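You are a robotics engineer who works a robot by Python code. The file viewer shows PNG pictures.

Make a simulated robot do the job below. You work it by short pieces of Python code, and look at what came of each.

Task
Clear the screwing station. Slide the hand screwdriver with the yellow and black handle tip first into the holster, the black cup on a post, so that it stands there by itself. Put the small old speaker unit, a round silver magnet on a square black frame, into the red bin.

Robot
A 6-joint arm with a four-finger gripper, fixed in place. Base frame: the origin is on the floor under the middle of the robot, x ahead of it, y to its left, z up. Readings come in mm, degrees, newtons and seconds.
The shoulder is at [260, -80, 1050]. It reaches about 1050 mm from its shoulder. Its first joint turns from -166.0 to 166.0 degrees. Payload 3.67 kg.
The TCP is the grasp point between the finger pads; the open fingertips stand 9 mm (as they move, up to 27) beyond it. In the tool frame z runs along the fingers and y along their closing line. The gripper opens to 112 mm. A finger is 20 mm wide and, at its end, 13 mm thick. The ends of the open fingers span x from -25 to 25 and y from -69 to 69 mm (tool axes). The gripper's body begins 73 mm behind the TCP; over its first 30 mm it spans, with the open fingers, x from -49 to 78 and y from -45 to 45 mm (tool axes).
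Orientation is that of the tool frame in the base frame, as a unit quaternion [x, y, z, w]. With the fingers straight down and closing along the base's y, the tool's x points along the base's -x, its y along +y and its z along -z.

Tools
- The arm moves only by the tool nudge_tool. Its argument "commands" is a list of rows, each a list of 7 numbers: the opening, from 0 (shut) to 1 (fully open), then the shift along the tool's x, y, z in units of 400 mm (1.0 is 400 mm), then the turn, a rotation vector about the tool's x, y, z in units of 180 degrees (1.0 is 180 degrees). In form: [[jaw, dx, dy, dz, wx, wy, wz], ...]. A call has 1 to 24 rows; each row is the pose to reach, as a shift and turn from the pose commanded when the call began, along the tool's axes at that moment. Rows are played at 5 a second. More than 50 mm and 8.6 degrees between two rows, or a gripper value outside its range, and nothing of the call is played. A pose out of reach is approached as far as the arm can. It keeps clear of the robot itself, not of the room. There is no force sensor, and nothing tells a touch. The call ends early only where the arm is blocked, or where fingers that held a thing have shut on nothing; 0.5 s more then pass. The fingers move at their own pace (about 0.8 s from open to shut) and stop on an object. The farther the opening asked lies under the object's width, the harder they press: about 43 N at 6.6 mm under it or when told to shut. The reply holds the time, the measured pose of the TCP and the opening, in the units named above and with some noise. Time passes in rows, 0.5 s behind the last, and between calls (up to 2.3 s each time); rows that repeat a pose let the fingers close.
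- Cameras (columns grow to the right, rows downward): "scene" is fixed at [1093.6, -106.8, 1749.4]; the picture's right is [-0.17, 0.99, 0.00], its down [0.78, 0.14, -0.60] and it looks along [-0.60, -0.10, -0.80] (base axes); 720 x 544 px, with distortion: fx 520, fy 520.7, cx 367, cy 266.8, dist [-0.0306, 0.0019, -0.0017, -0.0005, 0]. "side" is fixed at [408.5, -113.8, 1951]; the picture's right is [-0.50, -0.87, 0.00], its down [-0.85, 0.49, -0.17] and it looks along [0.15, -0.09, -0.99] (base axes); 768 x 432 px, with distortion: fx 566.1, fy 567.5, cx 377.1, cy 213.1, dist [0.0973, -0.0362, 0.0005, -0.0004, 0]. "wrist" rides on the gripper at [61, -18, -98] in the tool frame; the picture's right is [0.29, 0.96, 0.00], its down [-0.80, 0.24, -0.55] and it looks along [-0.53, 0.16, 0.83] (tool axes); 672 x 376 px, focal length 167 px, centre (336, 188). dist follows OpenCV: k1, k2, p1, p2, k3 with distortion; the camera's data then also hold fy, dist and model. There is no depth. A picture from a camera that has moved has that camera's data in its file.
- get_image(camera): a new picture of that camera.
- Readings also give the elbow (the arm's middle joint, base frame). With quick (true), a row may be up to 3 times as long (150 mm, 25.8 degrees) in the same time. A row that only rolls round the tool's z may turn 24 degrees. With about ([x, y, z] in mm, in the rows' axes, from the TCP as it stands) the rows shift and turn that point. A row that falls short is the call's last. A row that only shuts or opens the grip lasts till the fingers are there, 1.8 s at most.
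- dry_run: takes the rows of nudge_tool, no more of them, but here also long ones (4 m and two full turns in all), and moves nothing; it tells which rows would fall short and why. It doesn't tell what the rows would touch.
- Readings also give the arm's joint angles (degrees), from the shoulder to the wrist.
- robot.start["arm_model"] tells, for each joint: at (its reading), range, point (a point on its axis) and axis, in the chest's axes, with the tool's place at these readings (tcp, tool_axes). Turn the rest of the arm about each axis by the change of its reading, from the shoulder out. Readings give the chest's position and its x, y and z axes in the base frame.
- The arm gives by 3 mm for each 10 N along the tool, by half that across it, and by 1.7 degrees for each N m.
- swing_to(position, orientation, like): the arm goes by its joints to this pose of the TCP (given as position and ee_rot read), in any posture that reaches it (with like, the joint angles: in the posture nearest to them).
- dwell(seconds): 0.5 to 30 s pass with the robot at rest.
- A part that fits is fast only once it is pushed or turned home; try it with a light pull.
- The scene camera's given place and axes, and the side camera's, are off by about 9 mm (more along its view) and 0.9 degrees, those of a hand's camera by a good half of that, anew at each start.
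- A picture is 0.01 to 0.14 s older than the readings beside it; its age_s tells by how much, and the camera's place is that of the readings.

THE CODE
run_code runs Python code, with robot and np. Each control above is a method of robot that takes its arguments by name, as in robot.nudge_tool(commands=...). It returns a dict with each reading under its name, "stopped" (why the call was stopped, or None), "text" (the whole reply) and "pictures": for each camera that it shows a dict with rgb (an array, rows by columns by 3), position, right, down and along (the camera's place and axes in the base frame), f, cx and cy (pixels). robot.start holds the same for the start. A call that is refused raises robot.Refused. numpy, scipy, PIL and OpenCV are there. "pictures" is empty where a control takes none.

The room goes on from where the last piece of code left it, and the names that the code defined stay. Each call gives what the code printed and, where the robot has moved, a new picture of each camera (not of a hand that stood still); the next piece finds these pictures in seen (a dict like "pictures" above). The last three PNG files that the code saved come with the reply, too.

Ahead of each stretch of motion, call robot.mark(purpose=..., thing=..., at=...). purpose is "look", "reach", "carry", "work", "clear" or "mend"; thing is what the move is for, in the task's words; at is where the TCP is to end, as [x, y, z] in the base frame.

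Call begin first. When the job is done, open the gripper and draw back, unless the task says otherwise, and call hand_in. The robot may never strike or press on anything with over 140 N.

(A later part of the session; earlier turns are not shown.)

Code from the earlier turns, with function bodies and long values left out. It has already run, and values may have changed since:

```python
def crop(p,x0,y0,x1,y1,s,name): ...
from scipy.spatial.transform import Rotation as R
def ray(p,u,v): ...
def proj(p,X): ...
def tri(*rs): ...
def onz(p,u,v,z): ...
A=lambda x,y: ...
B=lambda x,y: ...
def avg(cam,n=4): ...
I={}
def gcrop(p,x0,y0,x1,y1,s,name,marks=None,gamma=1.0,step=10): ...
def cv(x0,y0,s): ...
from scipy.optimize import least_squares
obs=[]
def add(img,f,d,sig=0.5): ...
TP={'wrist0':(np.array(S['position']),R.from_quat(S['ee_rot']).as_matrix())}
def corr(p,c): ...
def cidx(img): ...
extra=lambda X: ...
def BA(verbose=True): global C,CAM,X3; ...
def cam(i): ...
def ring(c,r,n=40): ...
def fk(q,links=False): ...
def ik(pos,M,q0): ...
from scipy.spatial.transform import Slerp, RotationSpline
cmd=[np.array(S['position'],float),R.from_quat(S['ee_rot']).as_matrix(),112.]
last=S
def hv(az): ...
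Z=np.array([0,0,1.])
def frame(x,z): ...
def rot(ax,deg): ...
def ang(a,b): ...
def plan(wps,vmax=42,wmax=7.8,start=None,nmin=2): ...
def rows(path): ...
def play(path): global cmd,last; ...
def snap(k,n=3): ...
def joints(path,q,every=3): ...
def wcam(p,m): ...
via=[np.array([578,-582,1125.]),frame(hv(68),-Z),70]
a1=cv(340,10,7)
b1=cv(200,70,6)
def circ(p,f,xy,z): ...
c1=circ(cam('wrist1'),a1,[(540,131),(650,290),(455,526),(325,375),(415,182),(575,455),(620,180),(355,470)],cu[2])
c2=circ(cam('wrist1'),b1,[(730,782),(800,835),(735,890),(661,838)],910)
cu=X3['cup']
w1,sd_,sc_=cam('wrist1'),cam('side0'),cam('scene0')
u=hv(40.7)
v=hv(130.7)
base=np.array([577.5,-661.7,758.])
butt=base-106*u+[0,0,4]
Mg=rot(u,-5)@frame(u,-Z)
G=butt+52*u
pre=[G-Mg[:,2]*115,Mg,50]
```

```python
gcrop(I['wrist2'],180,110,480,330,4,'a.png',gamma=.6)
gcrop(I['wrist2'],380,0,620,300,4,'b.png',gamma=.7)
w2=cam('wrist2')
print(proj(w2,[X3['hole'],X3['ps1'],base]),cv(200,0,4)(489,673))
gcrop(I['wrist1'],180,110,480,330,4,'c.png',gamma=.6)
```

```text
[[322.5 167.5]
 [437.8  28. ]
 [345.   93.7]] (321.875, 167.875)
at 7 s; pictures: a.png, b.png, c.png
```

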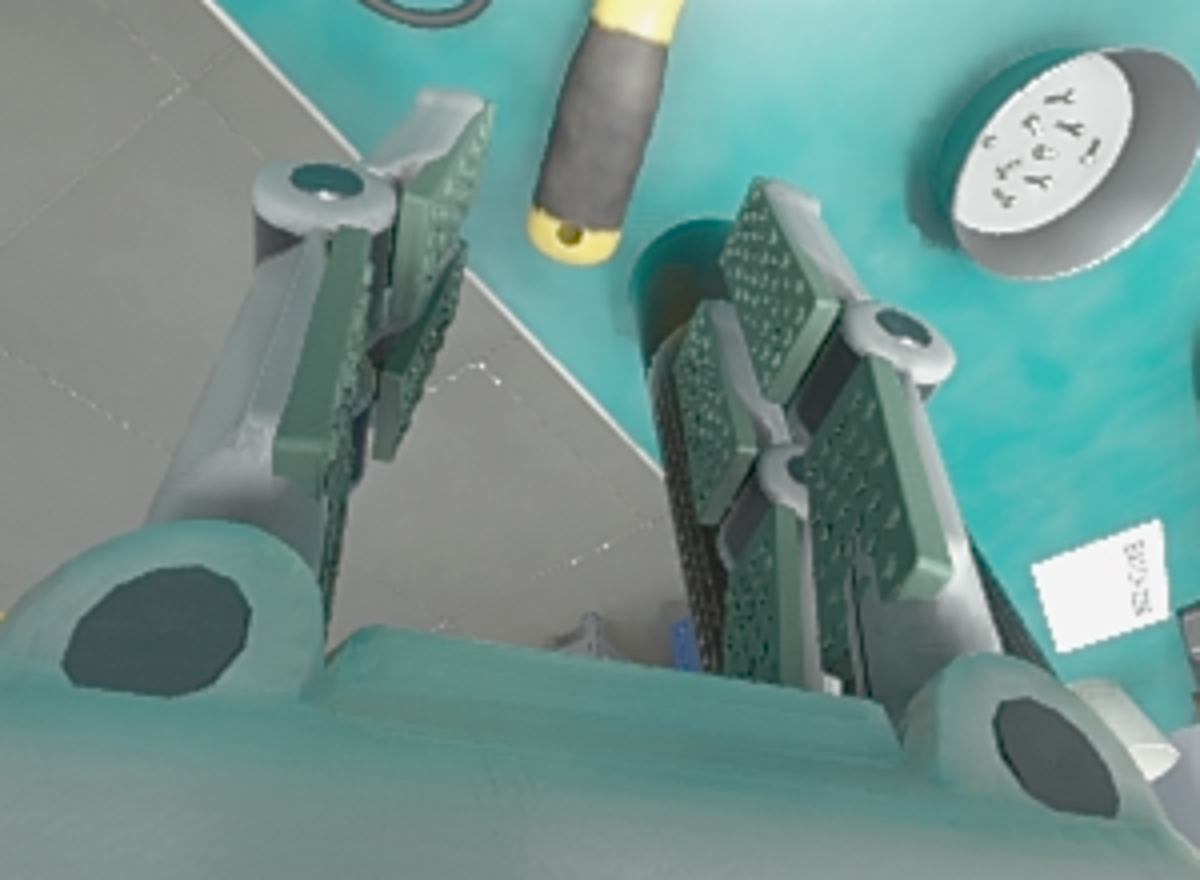

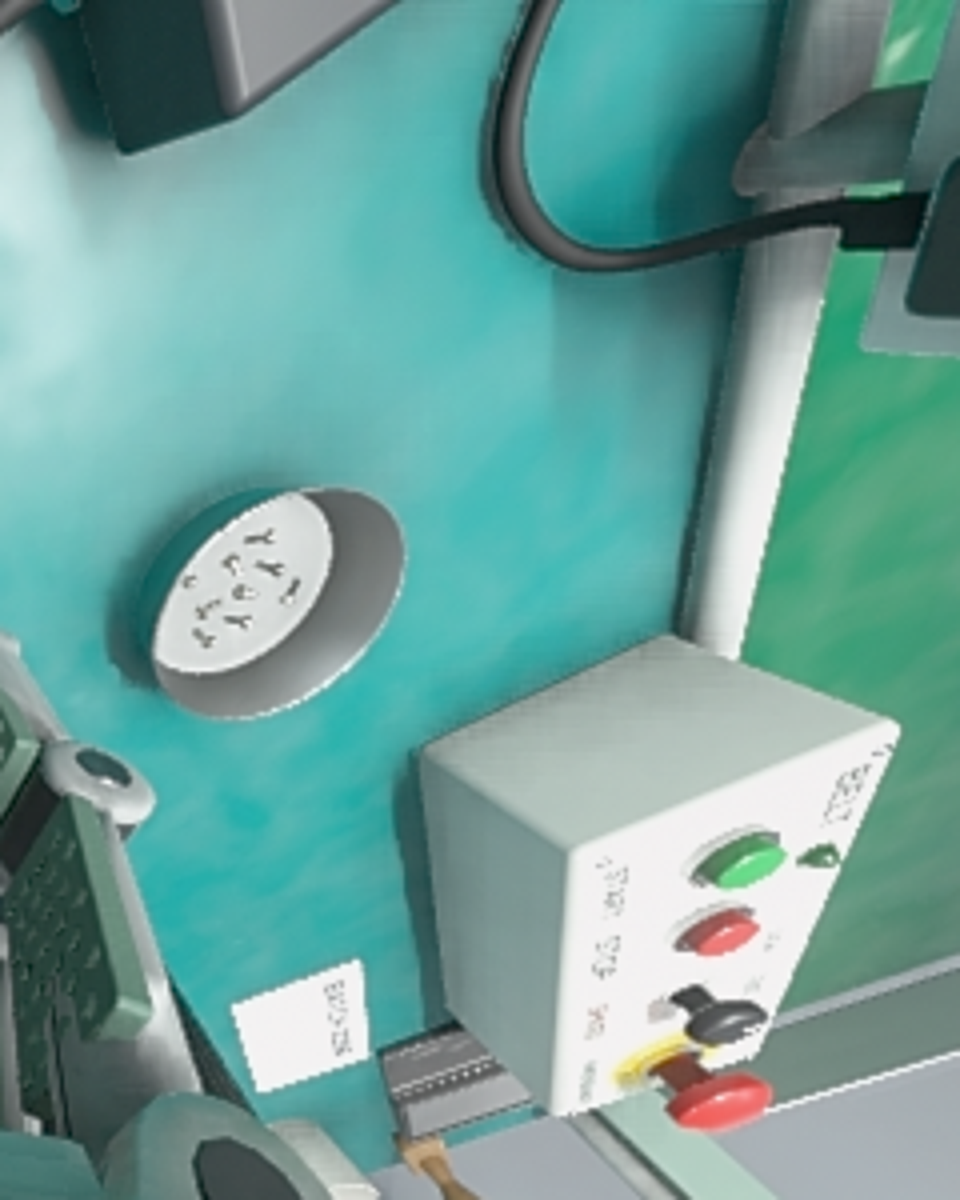

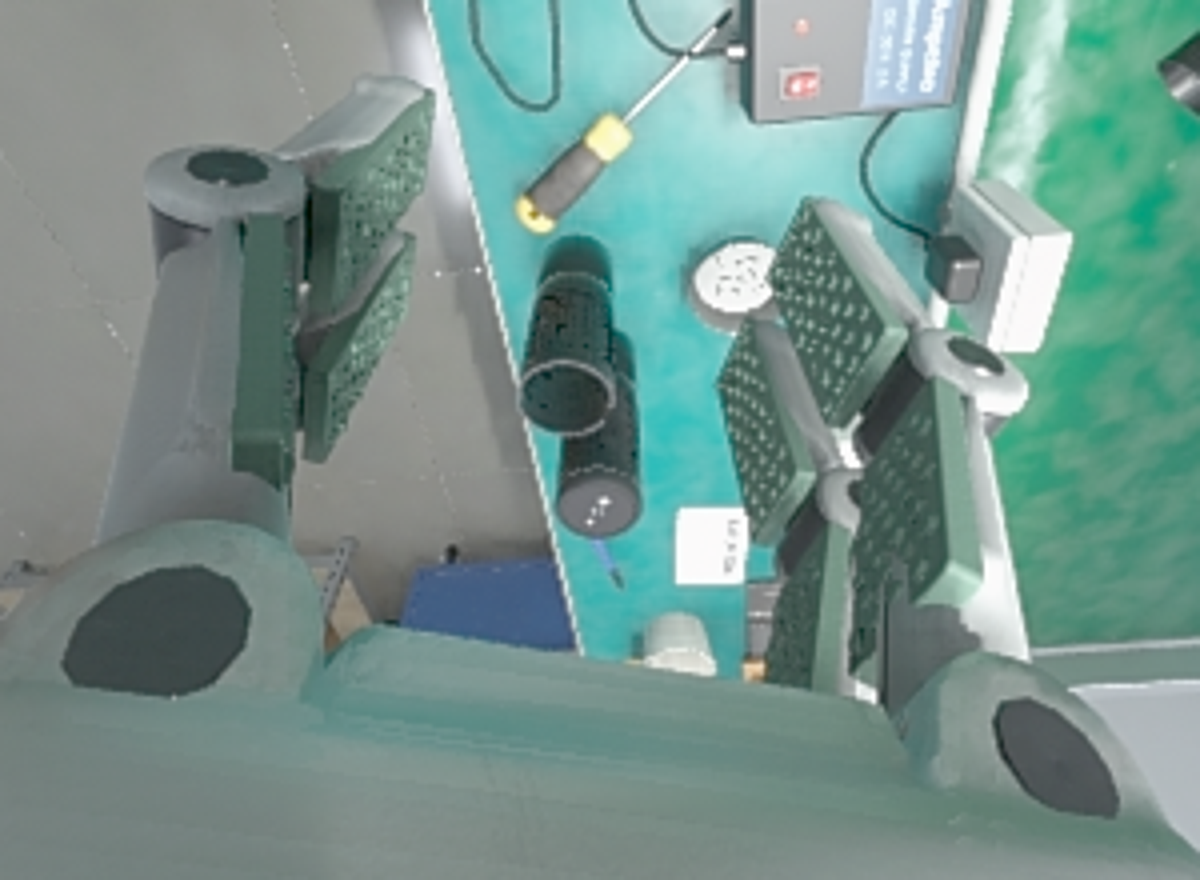

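```python
f4=cv(180,110,4)
add('wrist2',cv(200,0,4),{'hole':(489,673)})
add('wrist2',cv(380,0,4),{'ps1':(234,112)},1.0)
add('wrist2',f4,{'pa1':(1032,565),'pa2':(1061,653)})
add('wrist1',f4,{'pa1':(677,508),'pa2':(676,583)})
# gripper landmarks: (img, kind, sx, sy, opening, u, v, sigma)
gob=[]
def gadd(img,f,w,sx,d,sig):
    for (k,sy),xy in d.items(): gob.append((img,k,sx,sy,w,*f(*xy),sig))
gadd('wrist2',f4,50.5,1,{('k',-1):(327,181),('k',1):(903,327),('b',-1):(160,628),('b',1):(1054,755)},.8)
gadd('wrist1',f4,71,1,{('k',-1):(228,167),('k',1):(975,356)},.8)
gadd('wrist0',cv(0,0,2),112,1,{('k',-1):(317,302),('k',1):(945,449)},1.)
gadd('scene0',cv(240,0,8),112,-1,{('k',-1):(205,355),('k',1):(778,405),('b',-1):(352,215),('b',1):(592,236)},.5)
gadd('scene1',cv(30,90,6),71,1,{('k',-1):(592,853),('k',1):(862,624),('b',-1):(577,663)},.6)
gadd('scene2',cv(60,190,6),50.5,1,{('k',-1):(412,569),('k',1):(639,485),('b',-1):(401,452)},.5)
def gp(g,k,sx,sy,w):
    xb,yb,zb,xk,L,c=g
    if k=='b': return np.array([sx*xb,sy*yb,zb])
    y=w/2+c;return np.array([sx*xk,sy*y,zb+np.sqrt(L*L-(y-yb)**2)])
g0=np.array([26,28,-80,26,55,12.7])
for o in gob:
    i=o[0];print(o[:5],proj(cam(i),TP[i][0]+TP[i][1]@gp(g0,*o[1:5]))[0],np.array(o[5:7]))
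```

```text
('wrist2', 'k', 1, -1, 50.5) [265.7 157. ] [261.4 154.9]
('wrist2', 'k', 1, 1, 50.5) [410.7 194.6] [405.4 191.4]
('wrist2', 'b', 1, -1, 50.5) [225.6 276.8] [219.6 266.6]
('wrist2', 'b', 1, 1, 50.5) [457.1 308.3] [443.1 298.4]
('wrist1', 'k', 1, -1, 71) [236.1 154.3] [236.6 151.4]
('wrist1', 'k', 1, 1, 71) [429.7 204. ] [423.4 198.6]
('wrist0', 'k', 1, -1, 112) [140.9 153.3] [158.2 150.8]
('wrist0', 'k', 1, 1, 112) [476.9 232.5] [472.2 224.2]
('scene0', 'k', -1, -1, 112) [265.3  42.9] [265.2  43.9]
('scene0', 'k', -1, 1, 112) [336.5  49.5] [336.8  50.2]
('scene0', 'b', -1, -1, 112) [283.6  25.7] [283.6  26.4]
('scene0', 'b', -1, 1, 112) [313.5  28.3] [313.6  29.1]
('scene1', 'k', 1, -1, 71) [171.5 192. ] [128.2 231.8]
('scene1', 'k', 1, 1, 71) [126.4 229.3] [173.2 193.6]
('scene1', 'b', 1, -1, 71) [152.2 175.6] [125.8 200.1]
('scene2', 'k', 1, -1, 50.5) [165.  269.6] [128.2 284.4]
('scene2', 'k', 1, 1, 50.5) [127.6 282.7] [166.1 270.4]
('scene2', 'b', 1, -1, 50.5) [154.  253.7] [126.4 264.9]
at 7 s; pictures: none, as the robot has not moved
```

```python
gob=[(o[0],o[1],o[2],-o[3] if o[0] in('scene1','scene2') else o[3],*o[4:]) for o in gob]
tobs=[]
def BA(show_names=()):
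    global C,X3,GP
    names=sorted({o[1] for o in obs if sum(q[1]==o[1] for q in obs)>1})
    ob=[o for o in obs if o[1] in names]
    X0=np.array([tri(*[ray(cam(o[0]),o[2],o[3]) for o in ob if o[1]==n])[0] for n in names])
    imgs=sorted({o[0] for o in ob}|{o[0] for o in gob})
    ws=sorted({o[4] for o in gob})
    sg=np.array([[5,5,8,.52,.52,.52],[5,5,8,.52,.52,.52],[2.8,2.8,4.5,.3,.3,.3]])
    by={i:[o for o in ob if o[0]==i] for i in imgs}
    gi=np.r_[26,28,-80,26,np.array([gp(g0,'k',1,1,w)[1:] for w in ws]).ravel()];ng=len(gi)
    def gq(g,k,sx,sy,w):
        if k=='b': return np.array([sx*g[0],sy*g[1],g[2]])
        j=4+2*ws.index(w);return np.array([sx*g[3],sy*g[j],g[j+1]])
    def res(x,show=False):
        c=x[:18].reshape(3,6);g=x[18:18+ng];X=dict(zip(names,x[18+ng:].reshape(-1,3)))
        r=list((c/sg).ravel())+list((g-gi)/8)+[(g[3]-25.5)/1.5]
        for i in imgs:
            p=corr(I[i],c[cidx(i)])
            if by[i]:
                e=proj(p,[X[o[1]] for o in by[i]])-np.array([o[2:4] for o in by[i]])
                r+=list((e/np.array([o[4] for o in by[i]])[:,None]).ravel())
                if show: print(i,'rms',np.sqrt((e**2).mean()).round(2),[(o[1],k.round(1)) for o,k in zip(by[i],e) if np.abs(k).max()>1])
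            oo=[o for o in gob if o[0]==i]
            if oo:
                e=proj(p,[TP[i][0]+TP[i][1]@gq(g,*o[1:5]) for o in oo])-np.array([o[5:7] for o in oo])
                r+=list((e/np.array([o[7] for o in oo])[:,None]).ravel())
                if show: print('  tool',i,e.ravel())
        return np.array(r+extra(X))
    s=least_squares(res,np.r_[C.ravel(),gi,X0.ravel()],loss='soft_l1',f_scale=2)
    C=s.x[:18].reshape(3,6);X3=dict(zip(names,s.x[18+ng:].reshape(-1,3)));GP=s.x[18:18+ng]
    sd=np.sqrt(np.diag(np.linalg.inv(s.jac.T@s.jac)))
    res(s.x,True)
    with np.printoptions(precision=2): print(C,'\n',sd[:18].reshape(3,6),'\n',ws,GP)
    for n,e in zip(names,sd[18+ng:].reshape(-1,3)):
        if n in show_names: print(n,X3[n],e)
BA(('cup','hole','t1','w1','pl1','spk','ps1','f1','f4','pa1','pa2'))
cu=X3['cup'];zt=X3['w1'][2]
w1,w2,sd_,sc_=cam('wrist1'),cam('wrist2'),cam('side0'),cam('scene0')
a2=cv(200,0,4)
tip=tri(ray(w1,*a1(160,718)),ray(sd_,*B(465,505)));print('tip',tip)
bs=tri(ray(w1,*b1(815,425)),ray(sd_,*B(735,587)),ray(sc_,*A(342,403)),ray(w2,*a2(580,379)));print('base',bs)
print('ps foot',[onz(w2,*cv(380,0,4)(123,156),z) for z in (742,746,750)])
# handle outline: distance of the outline rays from the axis
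def axd(p,xy,b,d):
    o,r=ray(p,*xy);n=np.cross(d,r);n/=np.linalg.norm(n)
    s=np.linalg.lstsq(np.c_[d,-r],o-b,rcond=None)[0][0]
    return round(float(s),1),round(float((o-b)@n),1)
d=tip[0]-bs[0];d/=np.linalg.norm(d);print('dir',d*100)
for xy in [(528,390),(614,405),(512,455),(590,478),(485,520),(582,545),(468,585),(562,605),(450,655),(542,675),(495,704)]: print(xy,axd(w2,a2(*xy),bs[0],d))
for xy in [(935,598),(905,683),(822,577),(802,640),(775,558),(752,630),(998,617),(968,705),(1032,675)]: print('side',axd(sd_,B(*xy),bs[0],d))
for xy in [(412,420),(392,452),(350,460),(405,380)]:
    q=onz(w2,*a2(*xy),zt+2)-bs[0];print('loop',q@u,q@v)
q=X3['t1']-bs[0];print('tube',q@u,q@v);q=X3['hole']-bs[0];print('hole',q@u,q@v,q[2])
print(circ(sd_,cv(560,20,6),[(481,365),(685,365),(583,274),(583,457)],X3['t1'][2]))
```

```text
scene0 rms 0.18 []
  tool scene0 [ 0.8  0.7 -0.8  0.6 -0.1 -0.3  0.4 -0.4]
  tool scene1 [ 0.1  0.1 -0.3  0.5 -0.6 -0.5]
  tool scene2 [ 0.2 -0.2  0.3  0.1 -0.6 -0.2]
side0 rms 0.2 []
wrist0 rms 0.4 []
  tool wrist0 [-6.   0.1 -7.5  0. ]
wrist1 rms 0.22 []
  tool wrist1 [-0.6  0.1 -0.5  0.1]
wrist2 rms 0.15 []
  tool wrist2 [ 0.7 -0.1  1.   0.1  0.7 -0.2  0.5 -0.2]
[[-14.27  -4.47   0.23   0.42   0.07   0.24]
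 [  1.57  -4.37  -3.28  -0.1   -0.61   0.02]
 [  7.    -2.1   -2.06  -0.11   0.18   0.49]] 
 [[2.5  2.6  2.29 0.13 0.13 0.1 ]
 [2.7  3.23 2.69 0.16 0.13 0.14]
 [0.29 1.48 2.14 0.08 0.07 0.11]] 
 [50.5, 71, 112] [ 24.74  28.61 -78.7   25.4   38.63 -24.38  48.31 -26.05  67.57 -39.77]
cup [ 675.1 -505.2  988.2] [0.6 0.9 2.7]
f1 [ 768.2 -231.7  899.3] [1.1 1.2 3. ]
f4 [ 667.2 -143.   897.2] [1.2 1.1 3. ]
hole [ 507.3 -716.9  779.1] [1.  1.4 3.9]
pa1 [  595.4 -1073.8   756.2] [1.7 8.4 5.2]
pa2 [  587.5 -1203.    755.7] [1.9 9.7 4.9]
pl1 [ 645.3 -535.3  751. ] [0.9 0.9 3. ]
ps1 [ 661.9 -658.2  801.6] [0.9 0.9 2.8]
spk [ 721.9 -136.8  774.8] [1.3 1.3 3.6]
t1 [ 529.  -783.   909.9] [1.1 1.7 3.4]
w1 [792.9 -11.3 748.6] [1.5 1.5 3.1]
tip (array([ 654.5, -597.8,  754.6]), [0.2, 0.2])
base (array([ 577.7, -663.5,  758. ]), [0.2, 0.5, 0.2, 0.4])
ps foot [array([ 666.6, -660.6,  742. ]), array([ 664.9, -660.1,  746. ]), array([ 663.1, -659.5,  750. ])]
dir [75.9 65.  -3.3]
(528, 390) (-7.2, 13.3)
(614, 405) (-3.7, -11.9)
(512, 455) (-25.3, 13.3)
(590, 478) (-24.6, -11.5)
(485, 520) (-46.0, 16.6)
(582, 545) (-44.5, -15.3)
(468, 585) (-68.0, 17.1)
(562, 605) (-65.3, -15.0)
(450, 655) (-94.4, 17.6)
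(542, 675) (-92.0, -15.8)
(495, 704) (-108.9, -2.5)
side (-65.6, -16.1)
side (-67.3, 14.9)
side (-26.5, -11.9)
side (-28.3, 11.0)
side (-8.8, -13.5)
side (-10.6, 12.7)
side (-88.2, -16.0)
side (-90.4, 15.9)
side (-106.7, -0.3)
loop -25.010304873811766 44.053833414479676
loop -35.464486341033705 48.33666536612736
loop -41.13285521704913 60.23703775256217
loop -15.112473078748108 47.84910760531919
tube -114.80323232323266 -58.78025643174241
hole -88.13091759660729 5.448473109590665 21.16756657239489
(array([ 528.7, -783.4,  909.9]), np.float64(30.623634459808827), array([ 0.3,  0.3, -0.3, -0.3]))
at 7 s; pictures: none, as the robot has not moved
```

```python
gob=[o for o in gob if not(o[1]=='k' and o[4]==112)]
BA(('cup','hole','t1','w1','pl1','spk','ps1','f1','f4'))
cu=X3['cup'];zt=X3['w1'][2]
def tray(i,uv):
    o,r=ray(cam(i),*uv);return TP[i][1].T@(o-TP[i][0]),TP[i][1].T@r
def ony(i,uv,y,ax=1):
    o,r=tray(i,uv);return o+r*(y-o[ax])/r[ax]
for xy in [(756,180),(719,258),(703,302),(673,365)]: print(ony('wrist2',f4(*xy),25.3))
for xy in [(806,198),(768,280),(750,322),(718,385)]: print(ony('wrist1',f4(*xy),35.5))
w1,w2,sd_,sc_=cam('wrist1'),cam('wrist2'),cam('side0'),cam('scene0')
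tip=tri(ray(w1,*a1(160,718)),ray(sd_,*B(465,505)));print('tip',tip)
bs=tri(ray(w1,*b1(815,425)),ray(sd_,*B(735,587)),ray(sc_,*A(342,403)),ray(w2,*a2(580,379)));print('base',bs)
def tips(i,w,z): return proj(cam(i),[TP[i][0]+TP[i][1]@np.array([x,sy*(w/2+y),z]) for x in(-23,-7,7,23) for sy in(-1,1) for y in (0,10)])
gcrop(I['scene1'],100,180,190,260,12,'a.png',tips('scene1',71,23.5))
gcrop(I['scene2'],110,250,190,320,12,'b.png',tips('scene2',50.5,26))
```

```text
scene0 rms 0.19 []
  tool scene0 [-0.   0.1  0.2  0.1]
  tool scene1 [ 0.1  0.  -0.3  0.6 -0.2 -0.6]
  tool scene2 [ 0.2 -0.3  0.2  0.1 -0.3 -0.2]
side0 rms 0.2 []
wrist0 rms 0.39 []
wrist1 rms 0.22 []
  tool wrist1 [-0.9 -0.  -0.9  0.2]
wrist2 rms 0.16 []
  tool wrist2 [ 0.4 -0.2  0.6  0.1  0.3 -0.1  0.2  0.1]
[[-12.43  -4.27  -0.2    0.43  -0.     0.16]
 [  1.58  -3.68  -4.08  -0.11  -0.62  -0.08]
 [  7.26  -2.61  -1.75  -0.11   0.21   0.41]] 
 [[2.52 2.67 2.44 0.13 0.13 0.11]
 [2.72 3.2  2.82 0.16 0.13 0.14]
 [0.29 1.55 2.25 0.08 0.07 0.12]] 
 [50.5, 71, 112] [ 25.47  28.31 -78.42  25.81  38.51 -24.04  48.15 -25.71  68.7  -43.01]
cup [ 675.3 -504.8  987.6] [0.6 0.9 2.8]
f1 [ 768.  -230.7  898.7] [1.1 1.3 3.1]
f4 [ 666.7 -142.1  896.6] [1.2 1.2 3.1]
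hole [ 507.7 -717.   778.4] [1.  1.4 4. ]
pl1 [ 645.5 -534.9  750.2] [0.9 1.  3.1]
ps1 [ 662.3 -657.9  800.9] [0.9 0.9 3. ]
spk [ 721.4 -135.8  774.1] [1.3 1.3 3.7]
t1 [ 529.5 -783.   909.3] [1.1 1.8 3.5]
w1 [792.2 -10.  747.8] [1.6 1.6 3.2]
[24.6 25.3 22. ]
[ 5.5 25.3 24.3]
[-4.9 25.3 22.5]
[-24.7  25.3  24.7]
[25.1 35.5 20.4]
[ 6.6 35.5 19.7]
[-3.5 35.5 18.6]
[-22.1  35.5  19.4]
tip (array([ 654.8, -597.6,  753.4]), [0.3, 0.3])
base (array([ 578. , -663.4,  757.2]), [0.1, 0.5, 0.3, 0.5])
at 7 s; pictures: a.png, b.png
```

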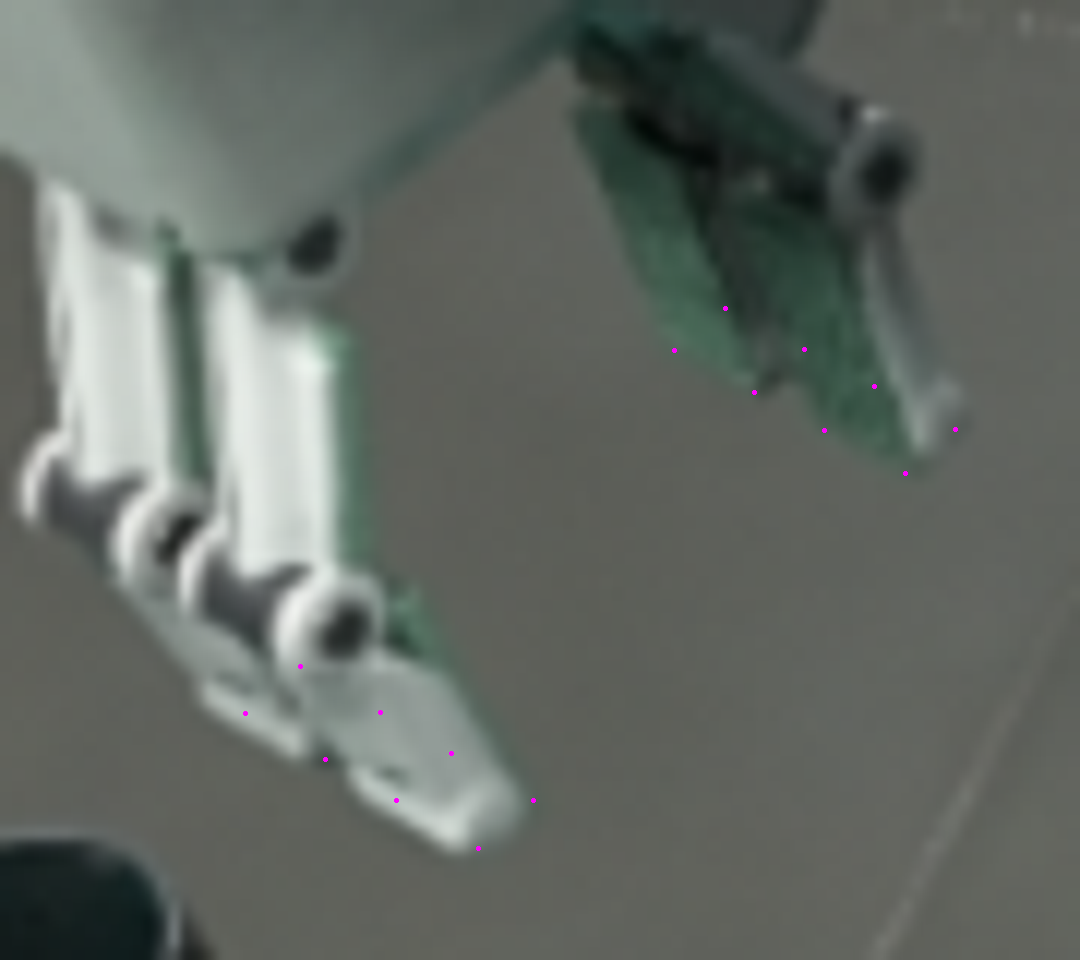

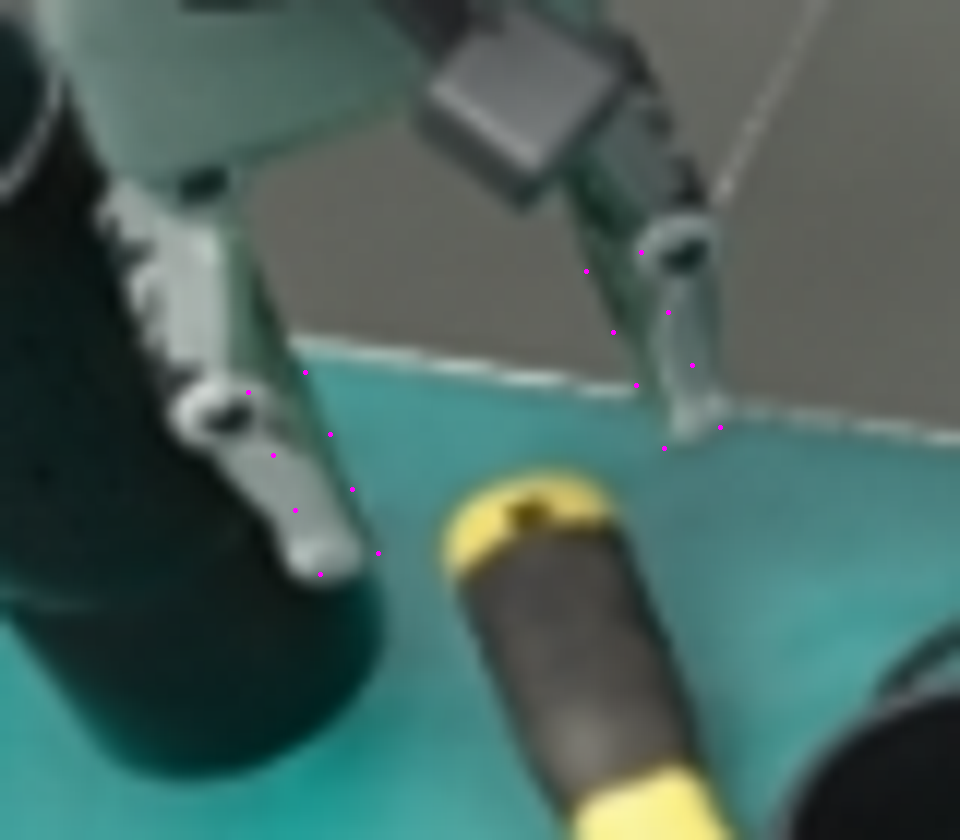

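```python
def box(x0,x1,y0,y1,z0,z1,n=12):
    Q=[]
    for t in np.linspace(0,1,n):
        for a in (0,1):
            for b in (0,1):
                Q+=[(x0+(x1-x0)*t,(y0,y1)[a],(z0,z1)[b]),((x0,x1)[a],y0+(y1-y0)*t,(z0,z1)[b]),((x0,x1)[a],(y0,y1)[b],z0+(z1-z0)*t)]
    return np.array(Q)
Bd=np.r_[box(-30,30,-45,45,-145,-80),box(-49,-30,-16,16,-120,-80,6)]
def tp(i,Q): return proj(cam(i),TP[i][0]+np.atleast_2d(Q)@TP[i][1].T)
gcrop(I['scene1'],70,125,190,230,9,'a.png',tp('scene1',Bd))
gcrop(I['scene2'],95,205,190,295,10,'b.png',tp('scene2',Bd))
gcrop(I['scene0'],255,0,355,60,10,'c.png',tp('scene0',Bd))
```

```text
at 7 s; pictures: a.png, b.png, c.png
```

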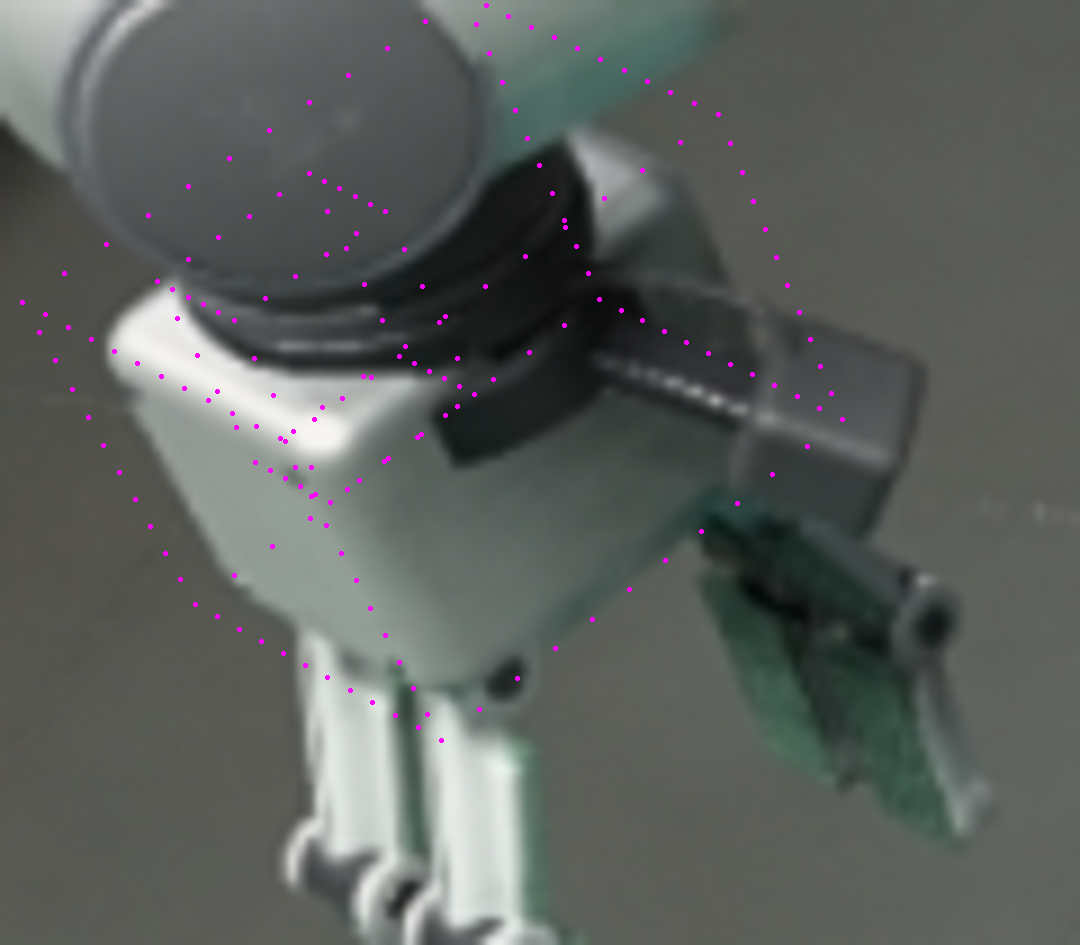

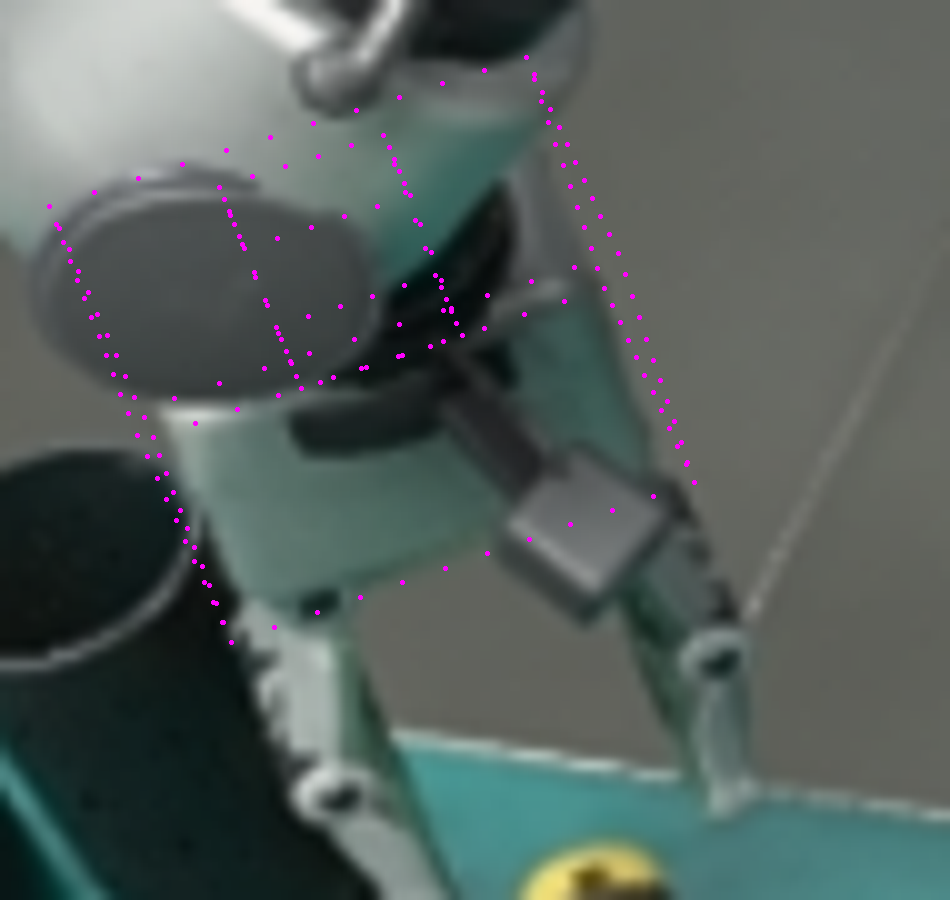

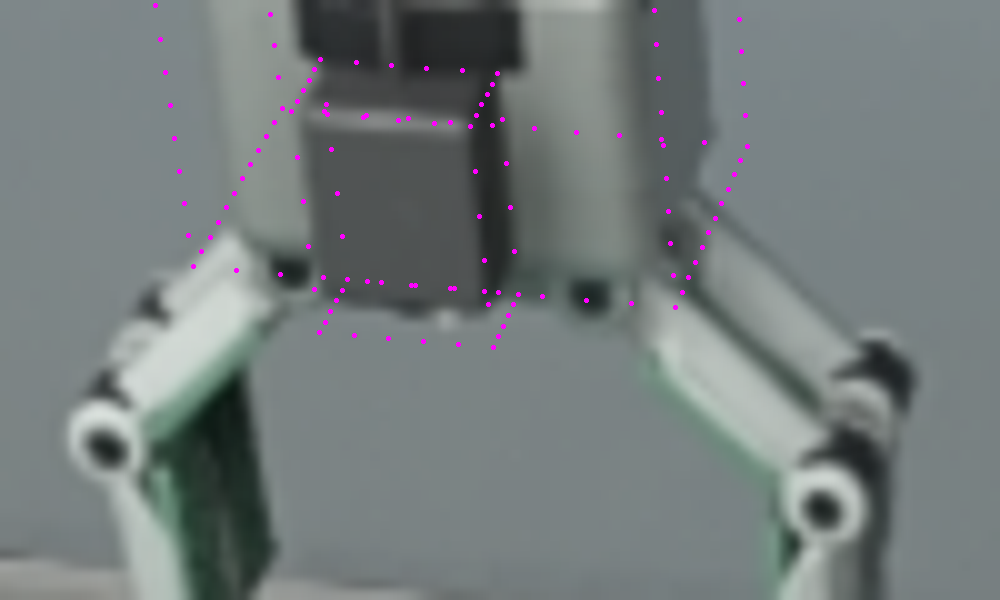

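```python
OFF=np.array([0,1.,.8])
base=bs[0].copy();u=hv(40.6);v=hv(130.6)
Mg=rot(v,2)@rot(u,-5)@frame(u,-Z)
G=base-56.5*u+.5*v;G[2]=762.5
T=G-16*Mg[:,2]-OFF
print(T,Mg*100)
play(plan([[T-50*Mg[:,2],Mg,46],[T,Mg,46]],vmax=18));snap('3')
gcrop(I['wrist3'],180,0,480,300,4,'a.png',gamma=.7)
gcrop(I['scene3'],80,220,220,370,7,'b.png',gamma=.7)
```

```text
[ 534.3 -699.4  777.6] [[ 75.9  65.1   3. ]
 [ 65.  -75.4  -8.9]
 [ -3.5   8.7 -99.6]]
time_s: 8.9
position: [533.3, -697.2, 779.7]
ee_rot: [0.936, 0.348, 0.001, 0.046]
opening: 47.6
joint angles: [60.0, 53.4, 0.0, 84.7, -1.3, 36.5, 80.3]
elbow: [443.4, -395.8, 1269.1]
joints allow a turn about the tool's z of: [90.0, -250.0]
chest position: [261.9, -1.9, 1049.6]
chest axes: [[1.0, 0.0, -0.0014], [0.0, 1.0, 0.0021], [0.0014, -0.0021, 1.0]]
stopped None err [-1.   2.2  2.1] [ 0.2 -0.2  0.1]
at 9 s; pictures: scene, wrist, side, a.png, b.png
```

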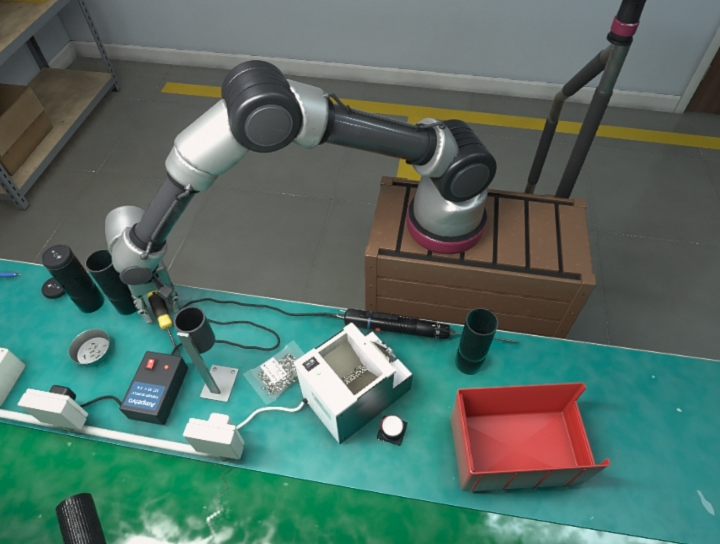

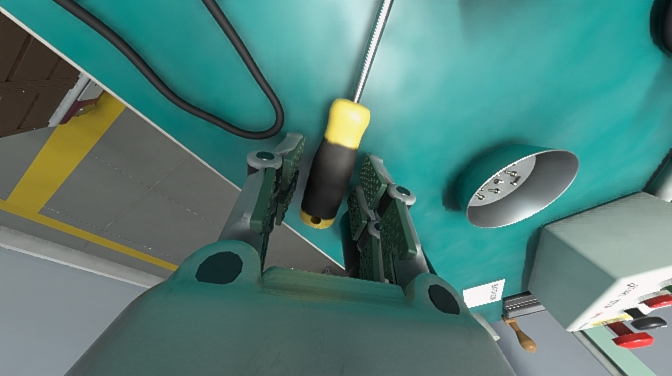

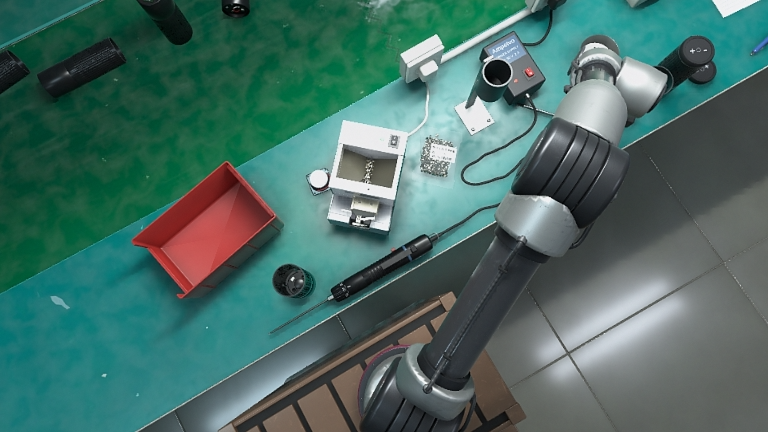

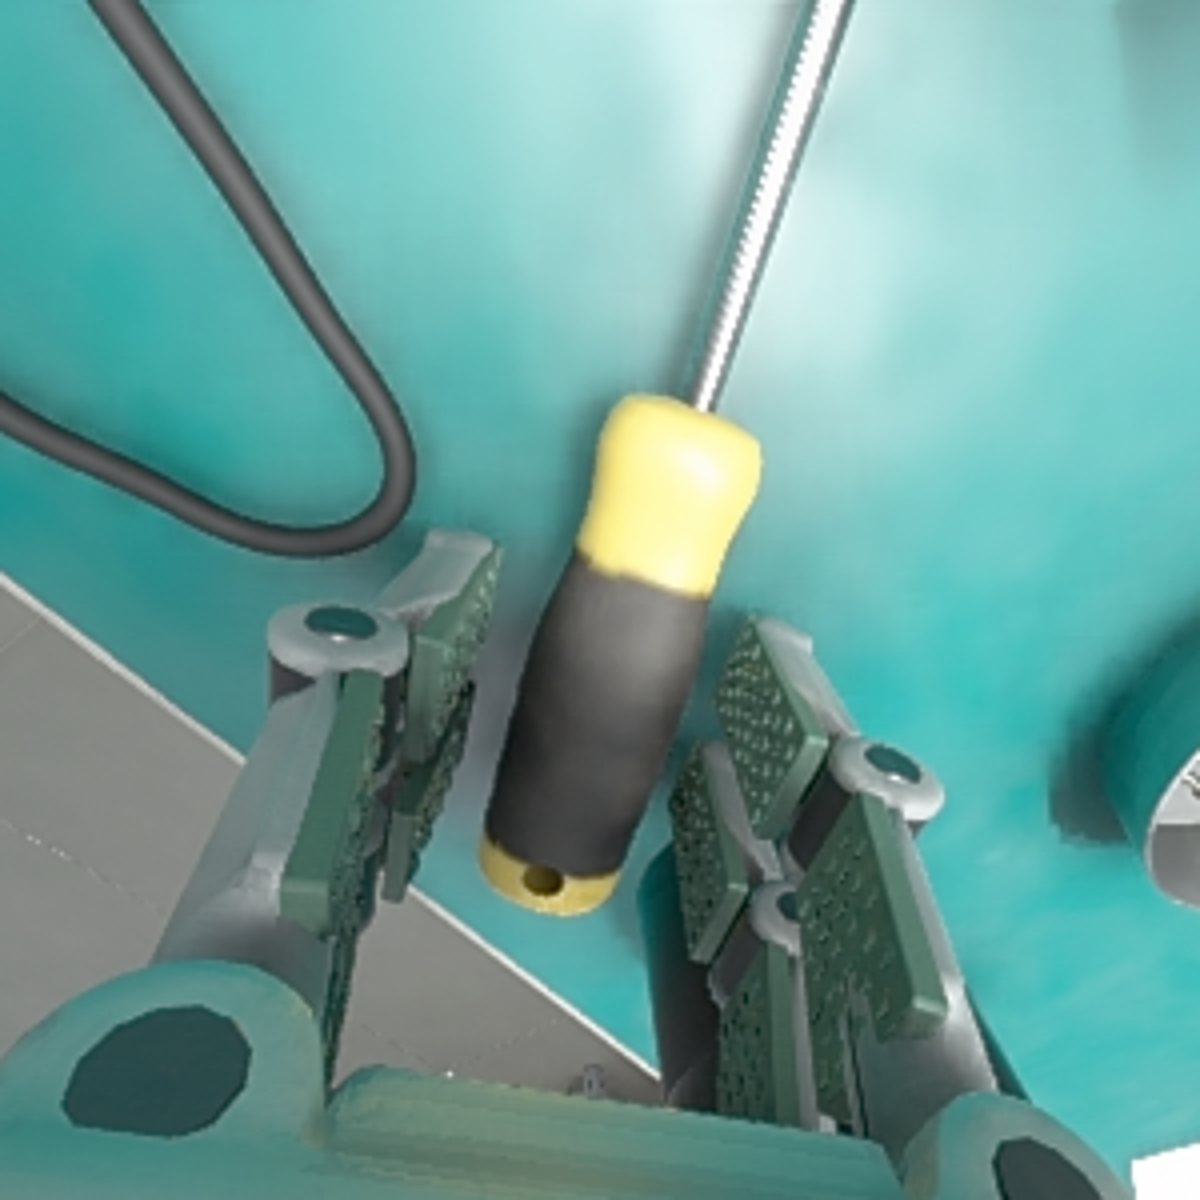

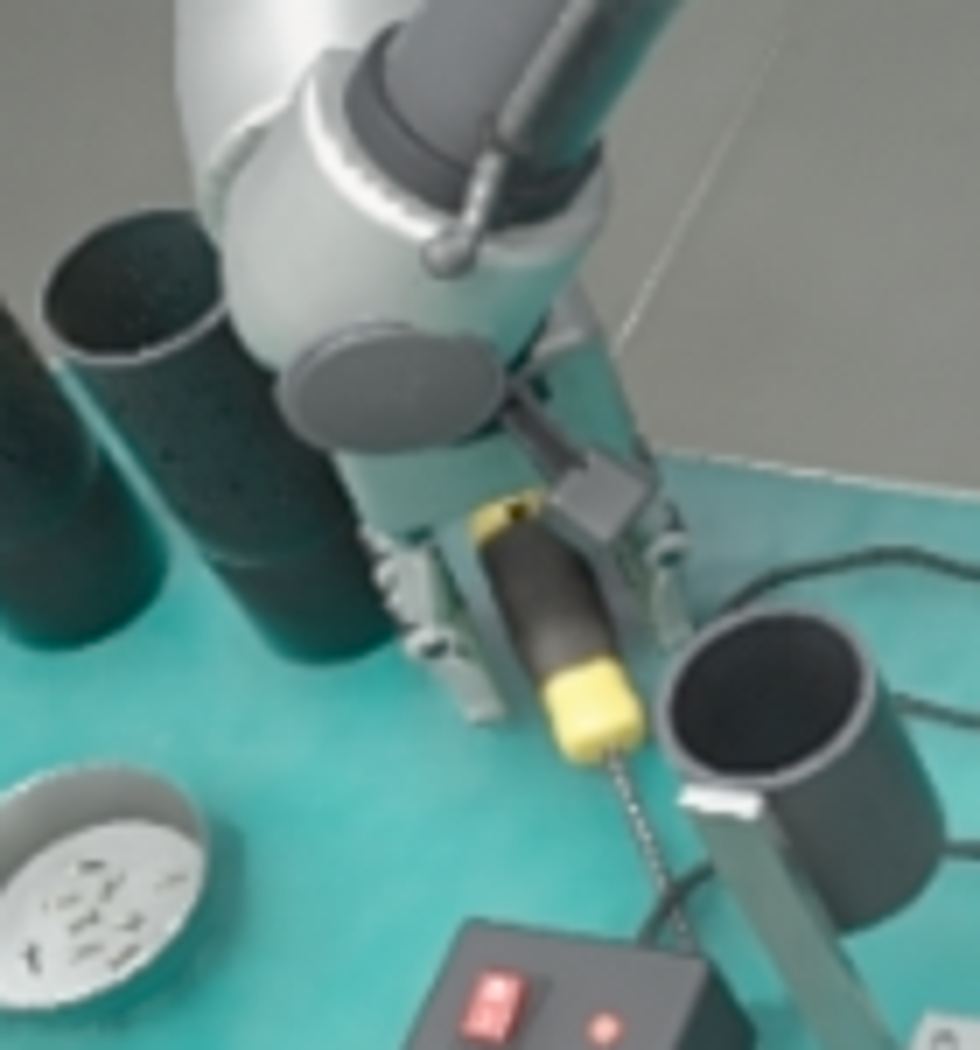

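```python
a3=cv(180,0,4)
add('wrist3',a3,{'hole':(543,879)})
gadd('wrist3',a3,47.6,1,{('k',-1):(341,623),('k',1):(893,763)},.8)
gadd('scene3',cv(80,220,7),47.6,1,{('k',1):(433,649),('k',-1):(668,550)},.5)
BA(('cup','hole','t1','w1'))
cu=X3['cup'];zt=X3['w1'][2]
print('hole in tool',TP['wrist3'][1].T@(X3['hole']-TP['wrist3'][0]))
def hand(w):
    h=w/2
    return np.r_[box(-29,29,-43,43,-150,-75,10),box(-49,-30,-17,17,-135,-73,6),box(35,78,-36,2,-125,-85,6),box(-45,45,-45,45,-200,-150,8),
      box(-25,25,h,h+13,-15,26,8),box(-25,25,-h-13,-h,-15,26,8),box(-26,26,h,h+21,-35,-15,8),box(-26,26,-h-21,-h,-35,-15,8),box(-26,26,-38,38,-75,-60,8)]
def cyl(x0,x1,r,zc):
    return np.array([(x,r*np.cos(t),zc+r*np.sin(t)) for x in np.linspace(x0,x1,12) for t in np.linspace(0,6.28,12)])
SD=np.r_[cyl(-51,56,16.5,16),cyl(56,157,3,16)]
def dcyl(Q,c,r):
    a=np.linalg.norm(Q[:,:2]-c[:2],axis=1)-r;b=Q[:,2]-c[2]
    return float(np.min(np.where((a>0)&(b>0),np.hypot(a,b),np.maximum(a,b))))
T0=cmd[0].copy()
def ex(back,side,up):
    yaw=-np.degrees(np.arctan(side/(122+back)))
    M=rot(Z,yaw)@rot(v,np.degrees((up-1)/157))@Mg
    return [T0-back*u+side*v+up*Z+16*(Mg[:,2]-M[:,2]),M,0]
AZ=-112
Mtop=frame(-Z,hv(AZ))
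top=[cu+[0,0,157+28]-16*hv(AZ)-OFF,Mtop,0]
e3=ex(56,27,14)
pe=plan([ex(5,9,7),ex(25,21,12),e3],vmax=11,start=[T0,Mg,0])
sl=Slerp([0,1],R.from_matrix([e3[1],Mtop]))
pc=plan([[e3[0]+[0,4,70],e3[1],0],[np.array([520,-655,1010.]),sl(.25).as_matrix(),0],[np.array([610,-560,1150.]),sl(.72).as_matrix(),0],top],vmax=36,wmax=7,start=e3)
print(len(pe),len(pc))
for p,m,o in [[T0,Mg,0]]+pe+pc:
    H=p+OFF+hand(32)@m.T;D=p+OFF+SD@m.T;t=p+OFF+m@[157,0,16]-base
    print(p,'tube %.0f %.0f cup %.0f %.0f'%(dcyl(H,X3['t1'],31),dcyl(D,X3['t1'],31),dcyl(H,cu,34),dcyl(D,cu,34)),'minz %.0f'%H[:,2].min(),'tip s %.0f v %.0f z %.0f'%(t@u,t@v,t[2]+base[2]))
q=joints(pc,last['joint angles'])
```

```text
scene0 rms 0.18 []
  tool scene0 [-0.1  0.1  0.3  0.1]
  tool scene1 [ 0.3 -0.1 -0.3  0.6 -0.5 -0.5]
  tool scene2 [ 0.3 -0.4  0.2  0.1 -0.5 -0.3]
  tool scene3 [ 0.2 -0.4  0.3  0.9]
side0 rms 0.2 []
wrist0 rms 0.39 []
wrist1 rms 0.22 []
  tool wrist1 [-0.6 -0.1 -0.4  0.2]
wrist2 rms 0.24 []
  tool wrist2 [ 0.7 -0.3  1.2  0.   0.5 -0.   0.5 -0. ]
wrist3 rms 0.41 []
  tool wrist3 [-1.4  0.1 -1.8  0.2]
[[-12.75  -4.57  -0.84   0.41   0.02   0.17]
 [  1.65  -3.55  -4.66  -0.09  -0.63  -0.07]
 [  7.    -2.4   -1.88  -0.11   0.23   0.45]] 
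 [[2.45 2.56 2.37 0.12 0.12 0.11]
 [2.7  3.18 2.73 0.15 0.13 0.14]
 [0.28 1.47 2.11 0.07 0.07 0.11]] 
 [47.6, 50.5, 71, 112] [ 24.92  28.59 -78.43  25.87  37.12 -22.52  38.46 -24.5   48.06 -26.18
  68.7  -43.01]
cup [ 675.3 -504.9  987.7] [0.6 0.9 2.6]
hole [ 508.1 -717.2  779.3] [0.9 1.  2.7]
t1 [ 529.4 -783.2  909.4] [1.1 1.7 3.3]
w1 [792.6 -10.  747.8] [1.5 1.4 3. ]
hole in tool [-32.1  -1.4   1.3]
8 18
[ 534.3 -699.4  777.6] tube 10 13 cup 117 59 minz 749 tip s 100 v 1 z 757
[ 531.6 -697.5  780.3] tube 12 17 cup 115 61 minz 751 tip s 99 v -0 z 757
[ 524.9 -695.4  784.7] tube 15 25 cup 114 65 minz 755 tip s 94 v -2 z 758
[ 514.5 -696.5  787.7] tube 16 32 cup 118 74 minz 758 tip s 85 v -2 z 758
[ 503.9 -698.8  789.4] tube 19 37 cup 126 82 minz 759 tip s 74 v -1 z 758
[ 493.7 -702.4  790.5] tube 21 39 cup 135 90 minz 760 tip s 64 v 2 z 758
[ 484.3 -707.9  791.3] tube 21 40 cup 145 100 minz 761 tip s 53 v 4 z 758
[ 478.4 -712.3  791.5] tube 21 39 cup 152 106 minz 761 tip s 45 v 4 z 758
[ 475.6 -714.6  791.5] tube 20 39 cup 156 110 minz 761 tip s 42 v 4 z 758
[ 475.6 -714.4  805.3] tube 20 39 cup 156 110 minz 775 tip s 42 v 4 z 772
[ 475.6 -713.   832.9] tube 22 40 cup 155 108 minz 802 tip s 43 v 5 z 799
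[ 475.7 -709.8  868.6] tube 25 43 cup 153 106 minz 838 tip s 45 v 8 z 835
[ 480.5 -702.1  903.2] tube 32 47 cup 142 97 minz 872 tip s 52 v 12 z 864
[ 489.7 -690.4  935.8] tube 38 53 cup 127 84 minz 902 tip s 64 v 18 z 885
[ 501.4 -676.6  966.7] tube 60 71 cup 111 70 minz 931 tip s 77 v 24 z 902
[ 514.2 -661.7  996.7] tube 91 98 cup 98 56 minz 959 tip s 89 v 31 z 918
[ 527.2 -646.7 1026.6] tube 125 128 cup 93 44 minz 988 tip s 100 v 37 z 934
[ 540.8 -631.6 1056.1] tube 158 158 cup 96 33 minz 1017 tip s 109 v 42 z 950
[ 555.3 -616.2 1084. ] tube 190 187 cup 104 24 minz 1044 tip s 117 v 47 z 966
[ 570.1 -600.7 1108.5] tube 220 213 cup 113 17 minz 1069 tip s 124 v 51 z 979
[ 585.6 -584.8 1129.1] tube 248 236 cup 120 11 minz 1091 tip s 131 v 54 z 990
[ 601.9 -568.2 1144.8] tube 273 257 cup 123 12 minz 1108 tip s 138 v 56 z 998
[ 619.5 -550.4 1154.9] tube 295 268 cup 123 14 minz 1106 tip s 145 v 57 z 1003
[ 638.9 -531.5 1163.4] tube 318 278 cup 123 20 minz 1104 tip s 155 v 58 z 1008
[ 659.6 -511.6 1169.5] tube 340 289 cup 124 25 minz 1101 tip s 165 v 58 z 1013
[ 674.  -498.  1171.6] tube 354 296 cup 125 27 minz 1097 tip s 173 v 57 z 1015
[ 681.3 -491.1 1171.9] tube 361 300 cup 126 28 minz 1095 tip s 177 v 57 z 1016
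0 [ 475.6 -714.4  805.3] [ 63.2  50.5   0.   88.5 -10.7  35.9  93. ] 0.0 wrist [ 488.1 -682.3 1039.3]
3 [ 480.5 -702.1  903.2] [ 61.5  40.8   0.   90.8 -12.6  42.8  94.3] 0.0 wrist [ 499.1 -662.7 1135.6]
6 [ 514.2 -661.7  996.7] [ 52.3  29.6   0.  102.1 -36.1  44.7 114.6] 0.0 wrist [ 569.7 -573.1 1208.8]
9 [ 555.3 -616.2 1084. ] [ 41.8  22.5   0.  108.8 -57.3  55.7 130. ] 0.0 wrist [ 642.1 -473.5 1251.4]
12 [ 601.9 -568.2 1144.8] [ 31.9  21.1   0.  112.8 -73.2  70.2 138.2] 0.0 wrist [ 703.3 -380.4 1246.7]
15 [ 659.6 -511.6 1169.5] [ 22.9  25.2   0.  115.3 -85.2  85.8 142.6] 0.0 wrist [ 754.8 -296.7 1195.5]
17 [ 681.3 -491.1 1171.9] [ 20.3  27.5   0.  115.5 -88.7  91.  143.1] 0.0 wrist [ 769.9 -271.8 1171.9]
at 9 s; pictures: none, as the robot has not moved
```

```python
play([[cmd[0],cmd[1],0]]);snap('4',1)
gcrop(I['wrist4'],180,0,480,300,3,'a.png',tp('wrist4',[(x,0,17) for x in range(-50,130,10)]),gamma=.7)
```

```text
time_s: 9.8
position: [533.7, -696.9, 779.8]
ee_rot: [0.936, 0.349, 0.001, 0.045]
opening: 33.2
joint angles: [59.9, 53.5, 0.0, 84.5, -1.3, 36.8, 80.1]
elbow: [440.6, -397.2, 1271.6]
joints allow a turn about the tool's z of: [90.0, -250.0]
chest position: [261.7, -1.7, 1049.6]
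chest axes: [[1.0, 0.0, -0.0013], [0.0, 1.0, 0.0019], [0.0013, -0.0019, 1.0]]
stopped None err [-0.6  2.5  2.2] [ 0.3 -0.2  0.2]
at 10 s; pictures: scene, wrist, side, a.png
```

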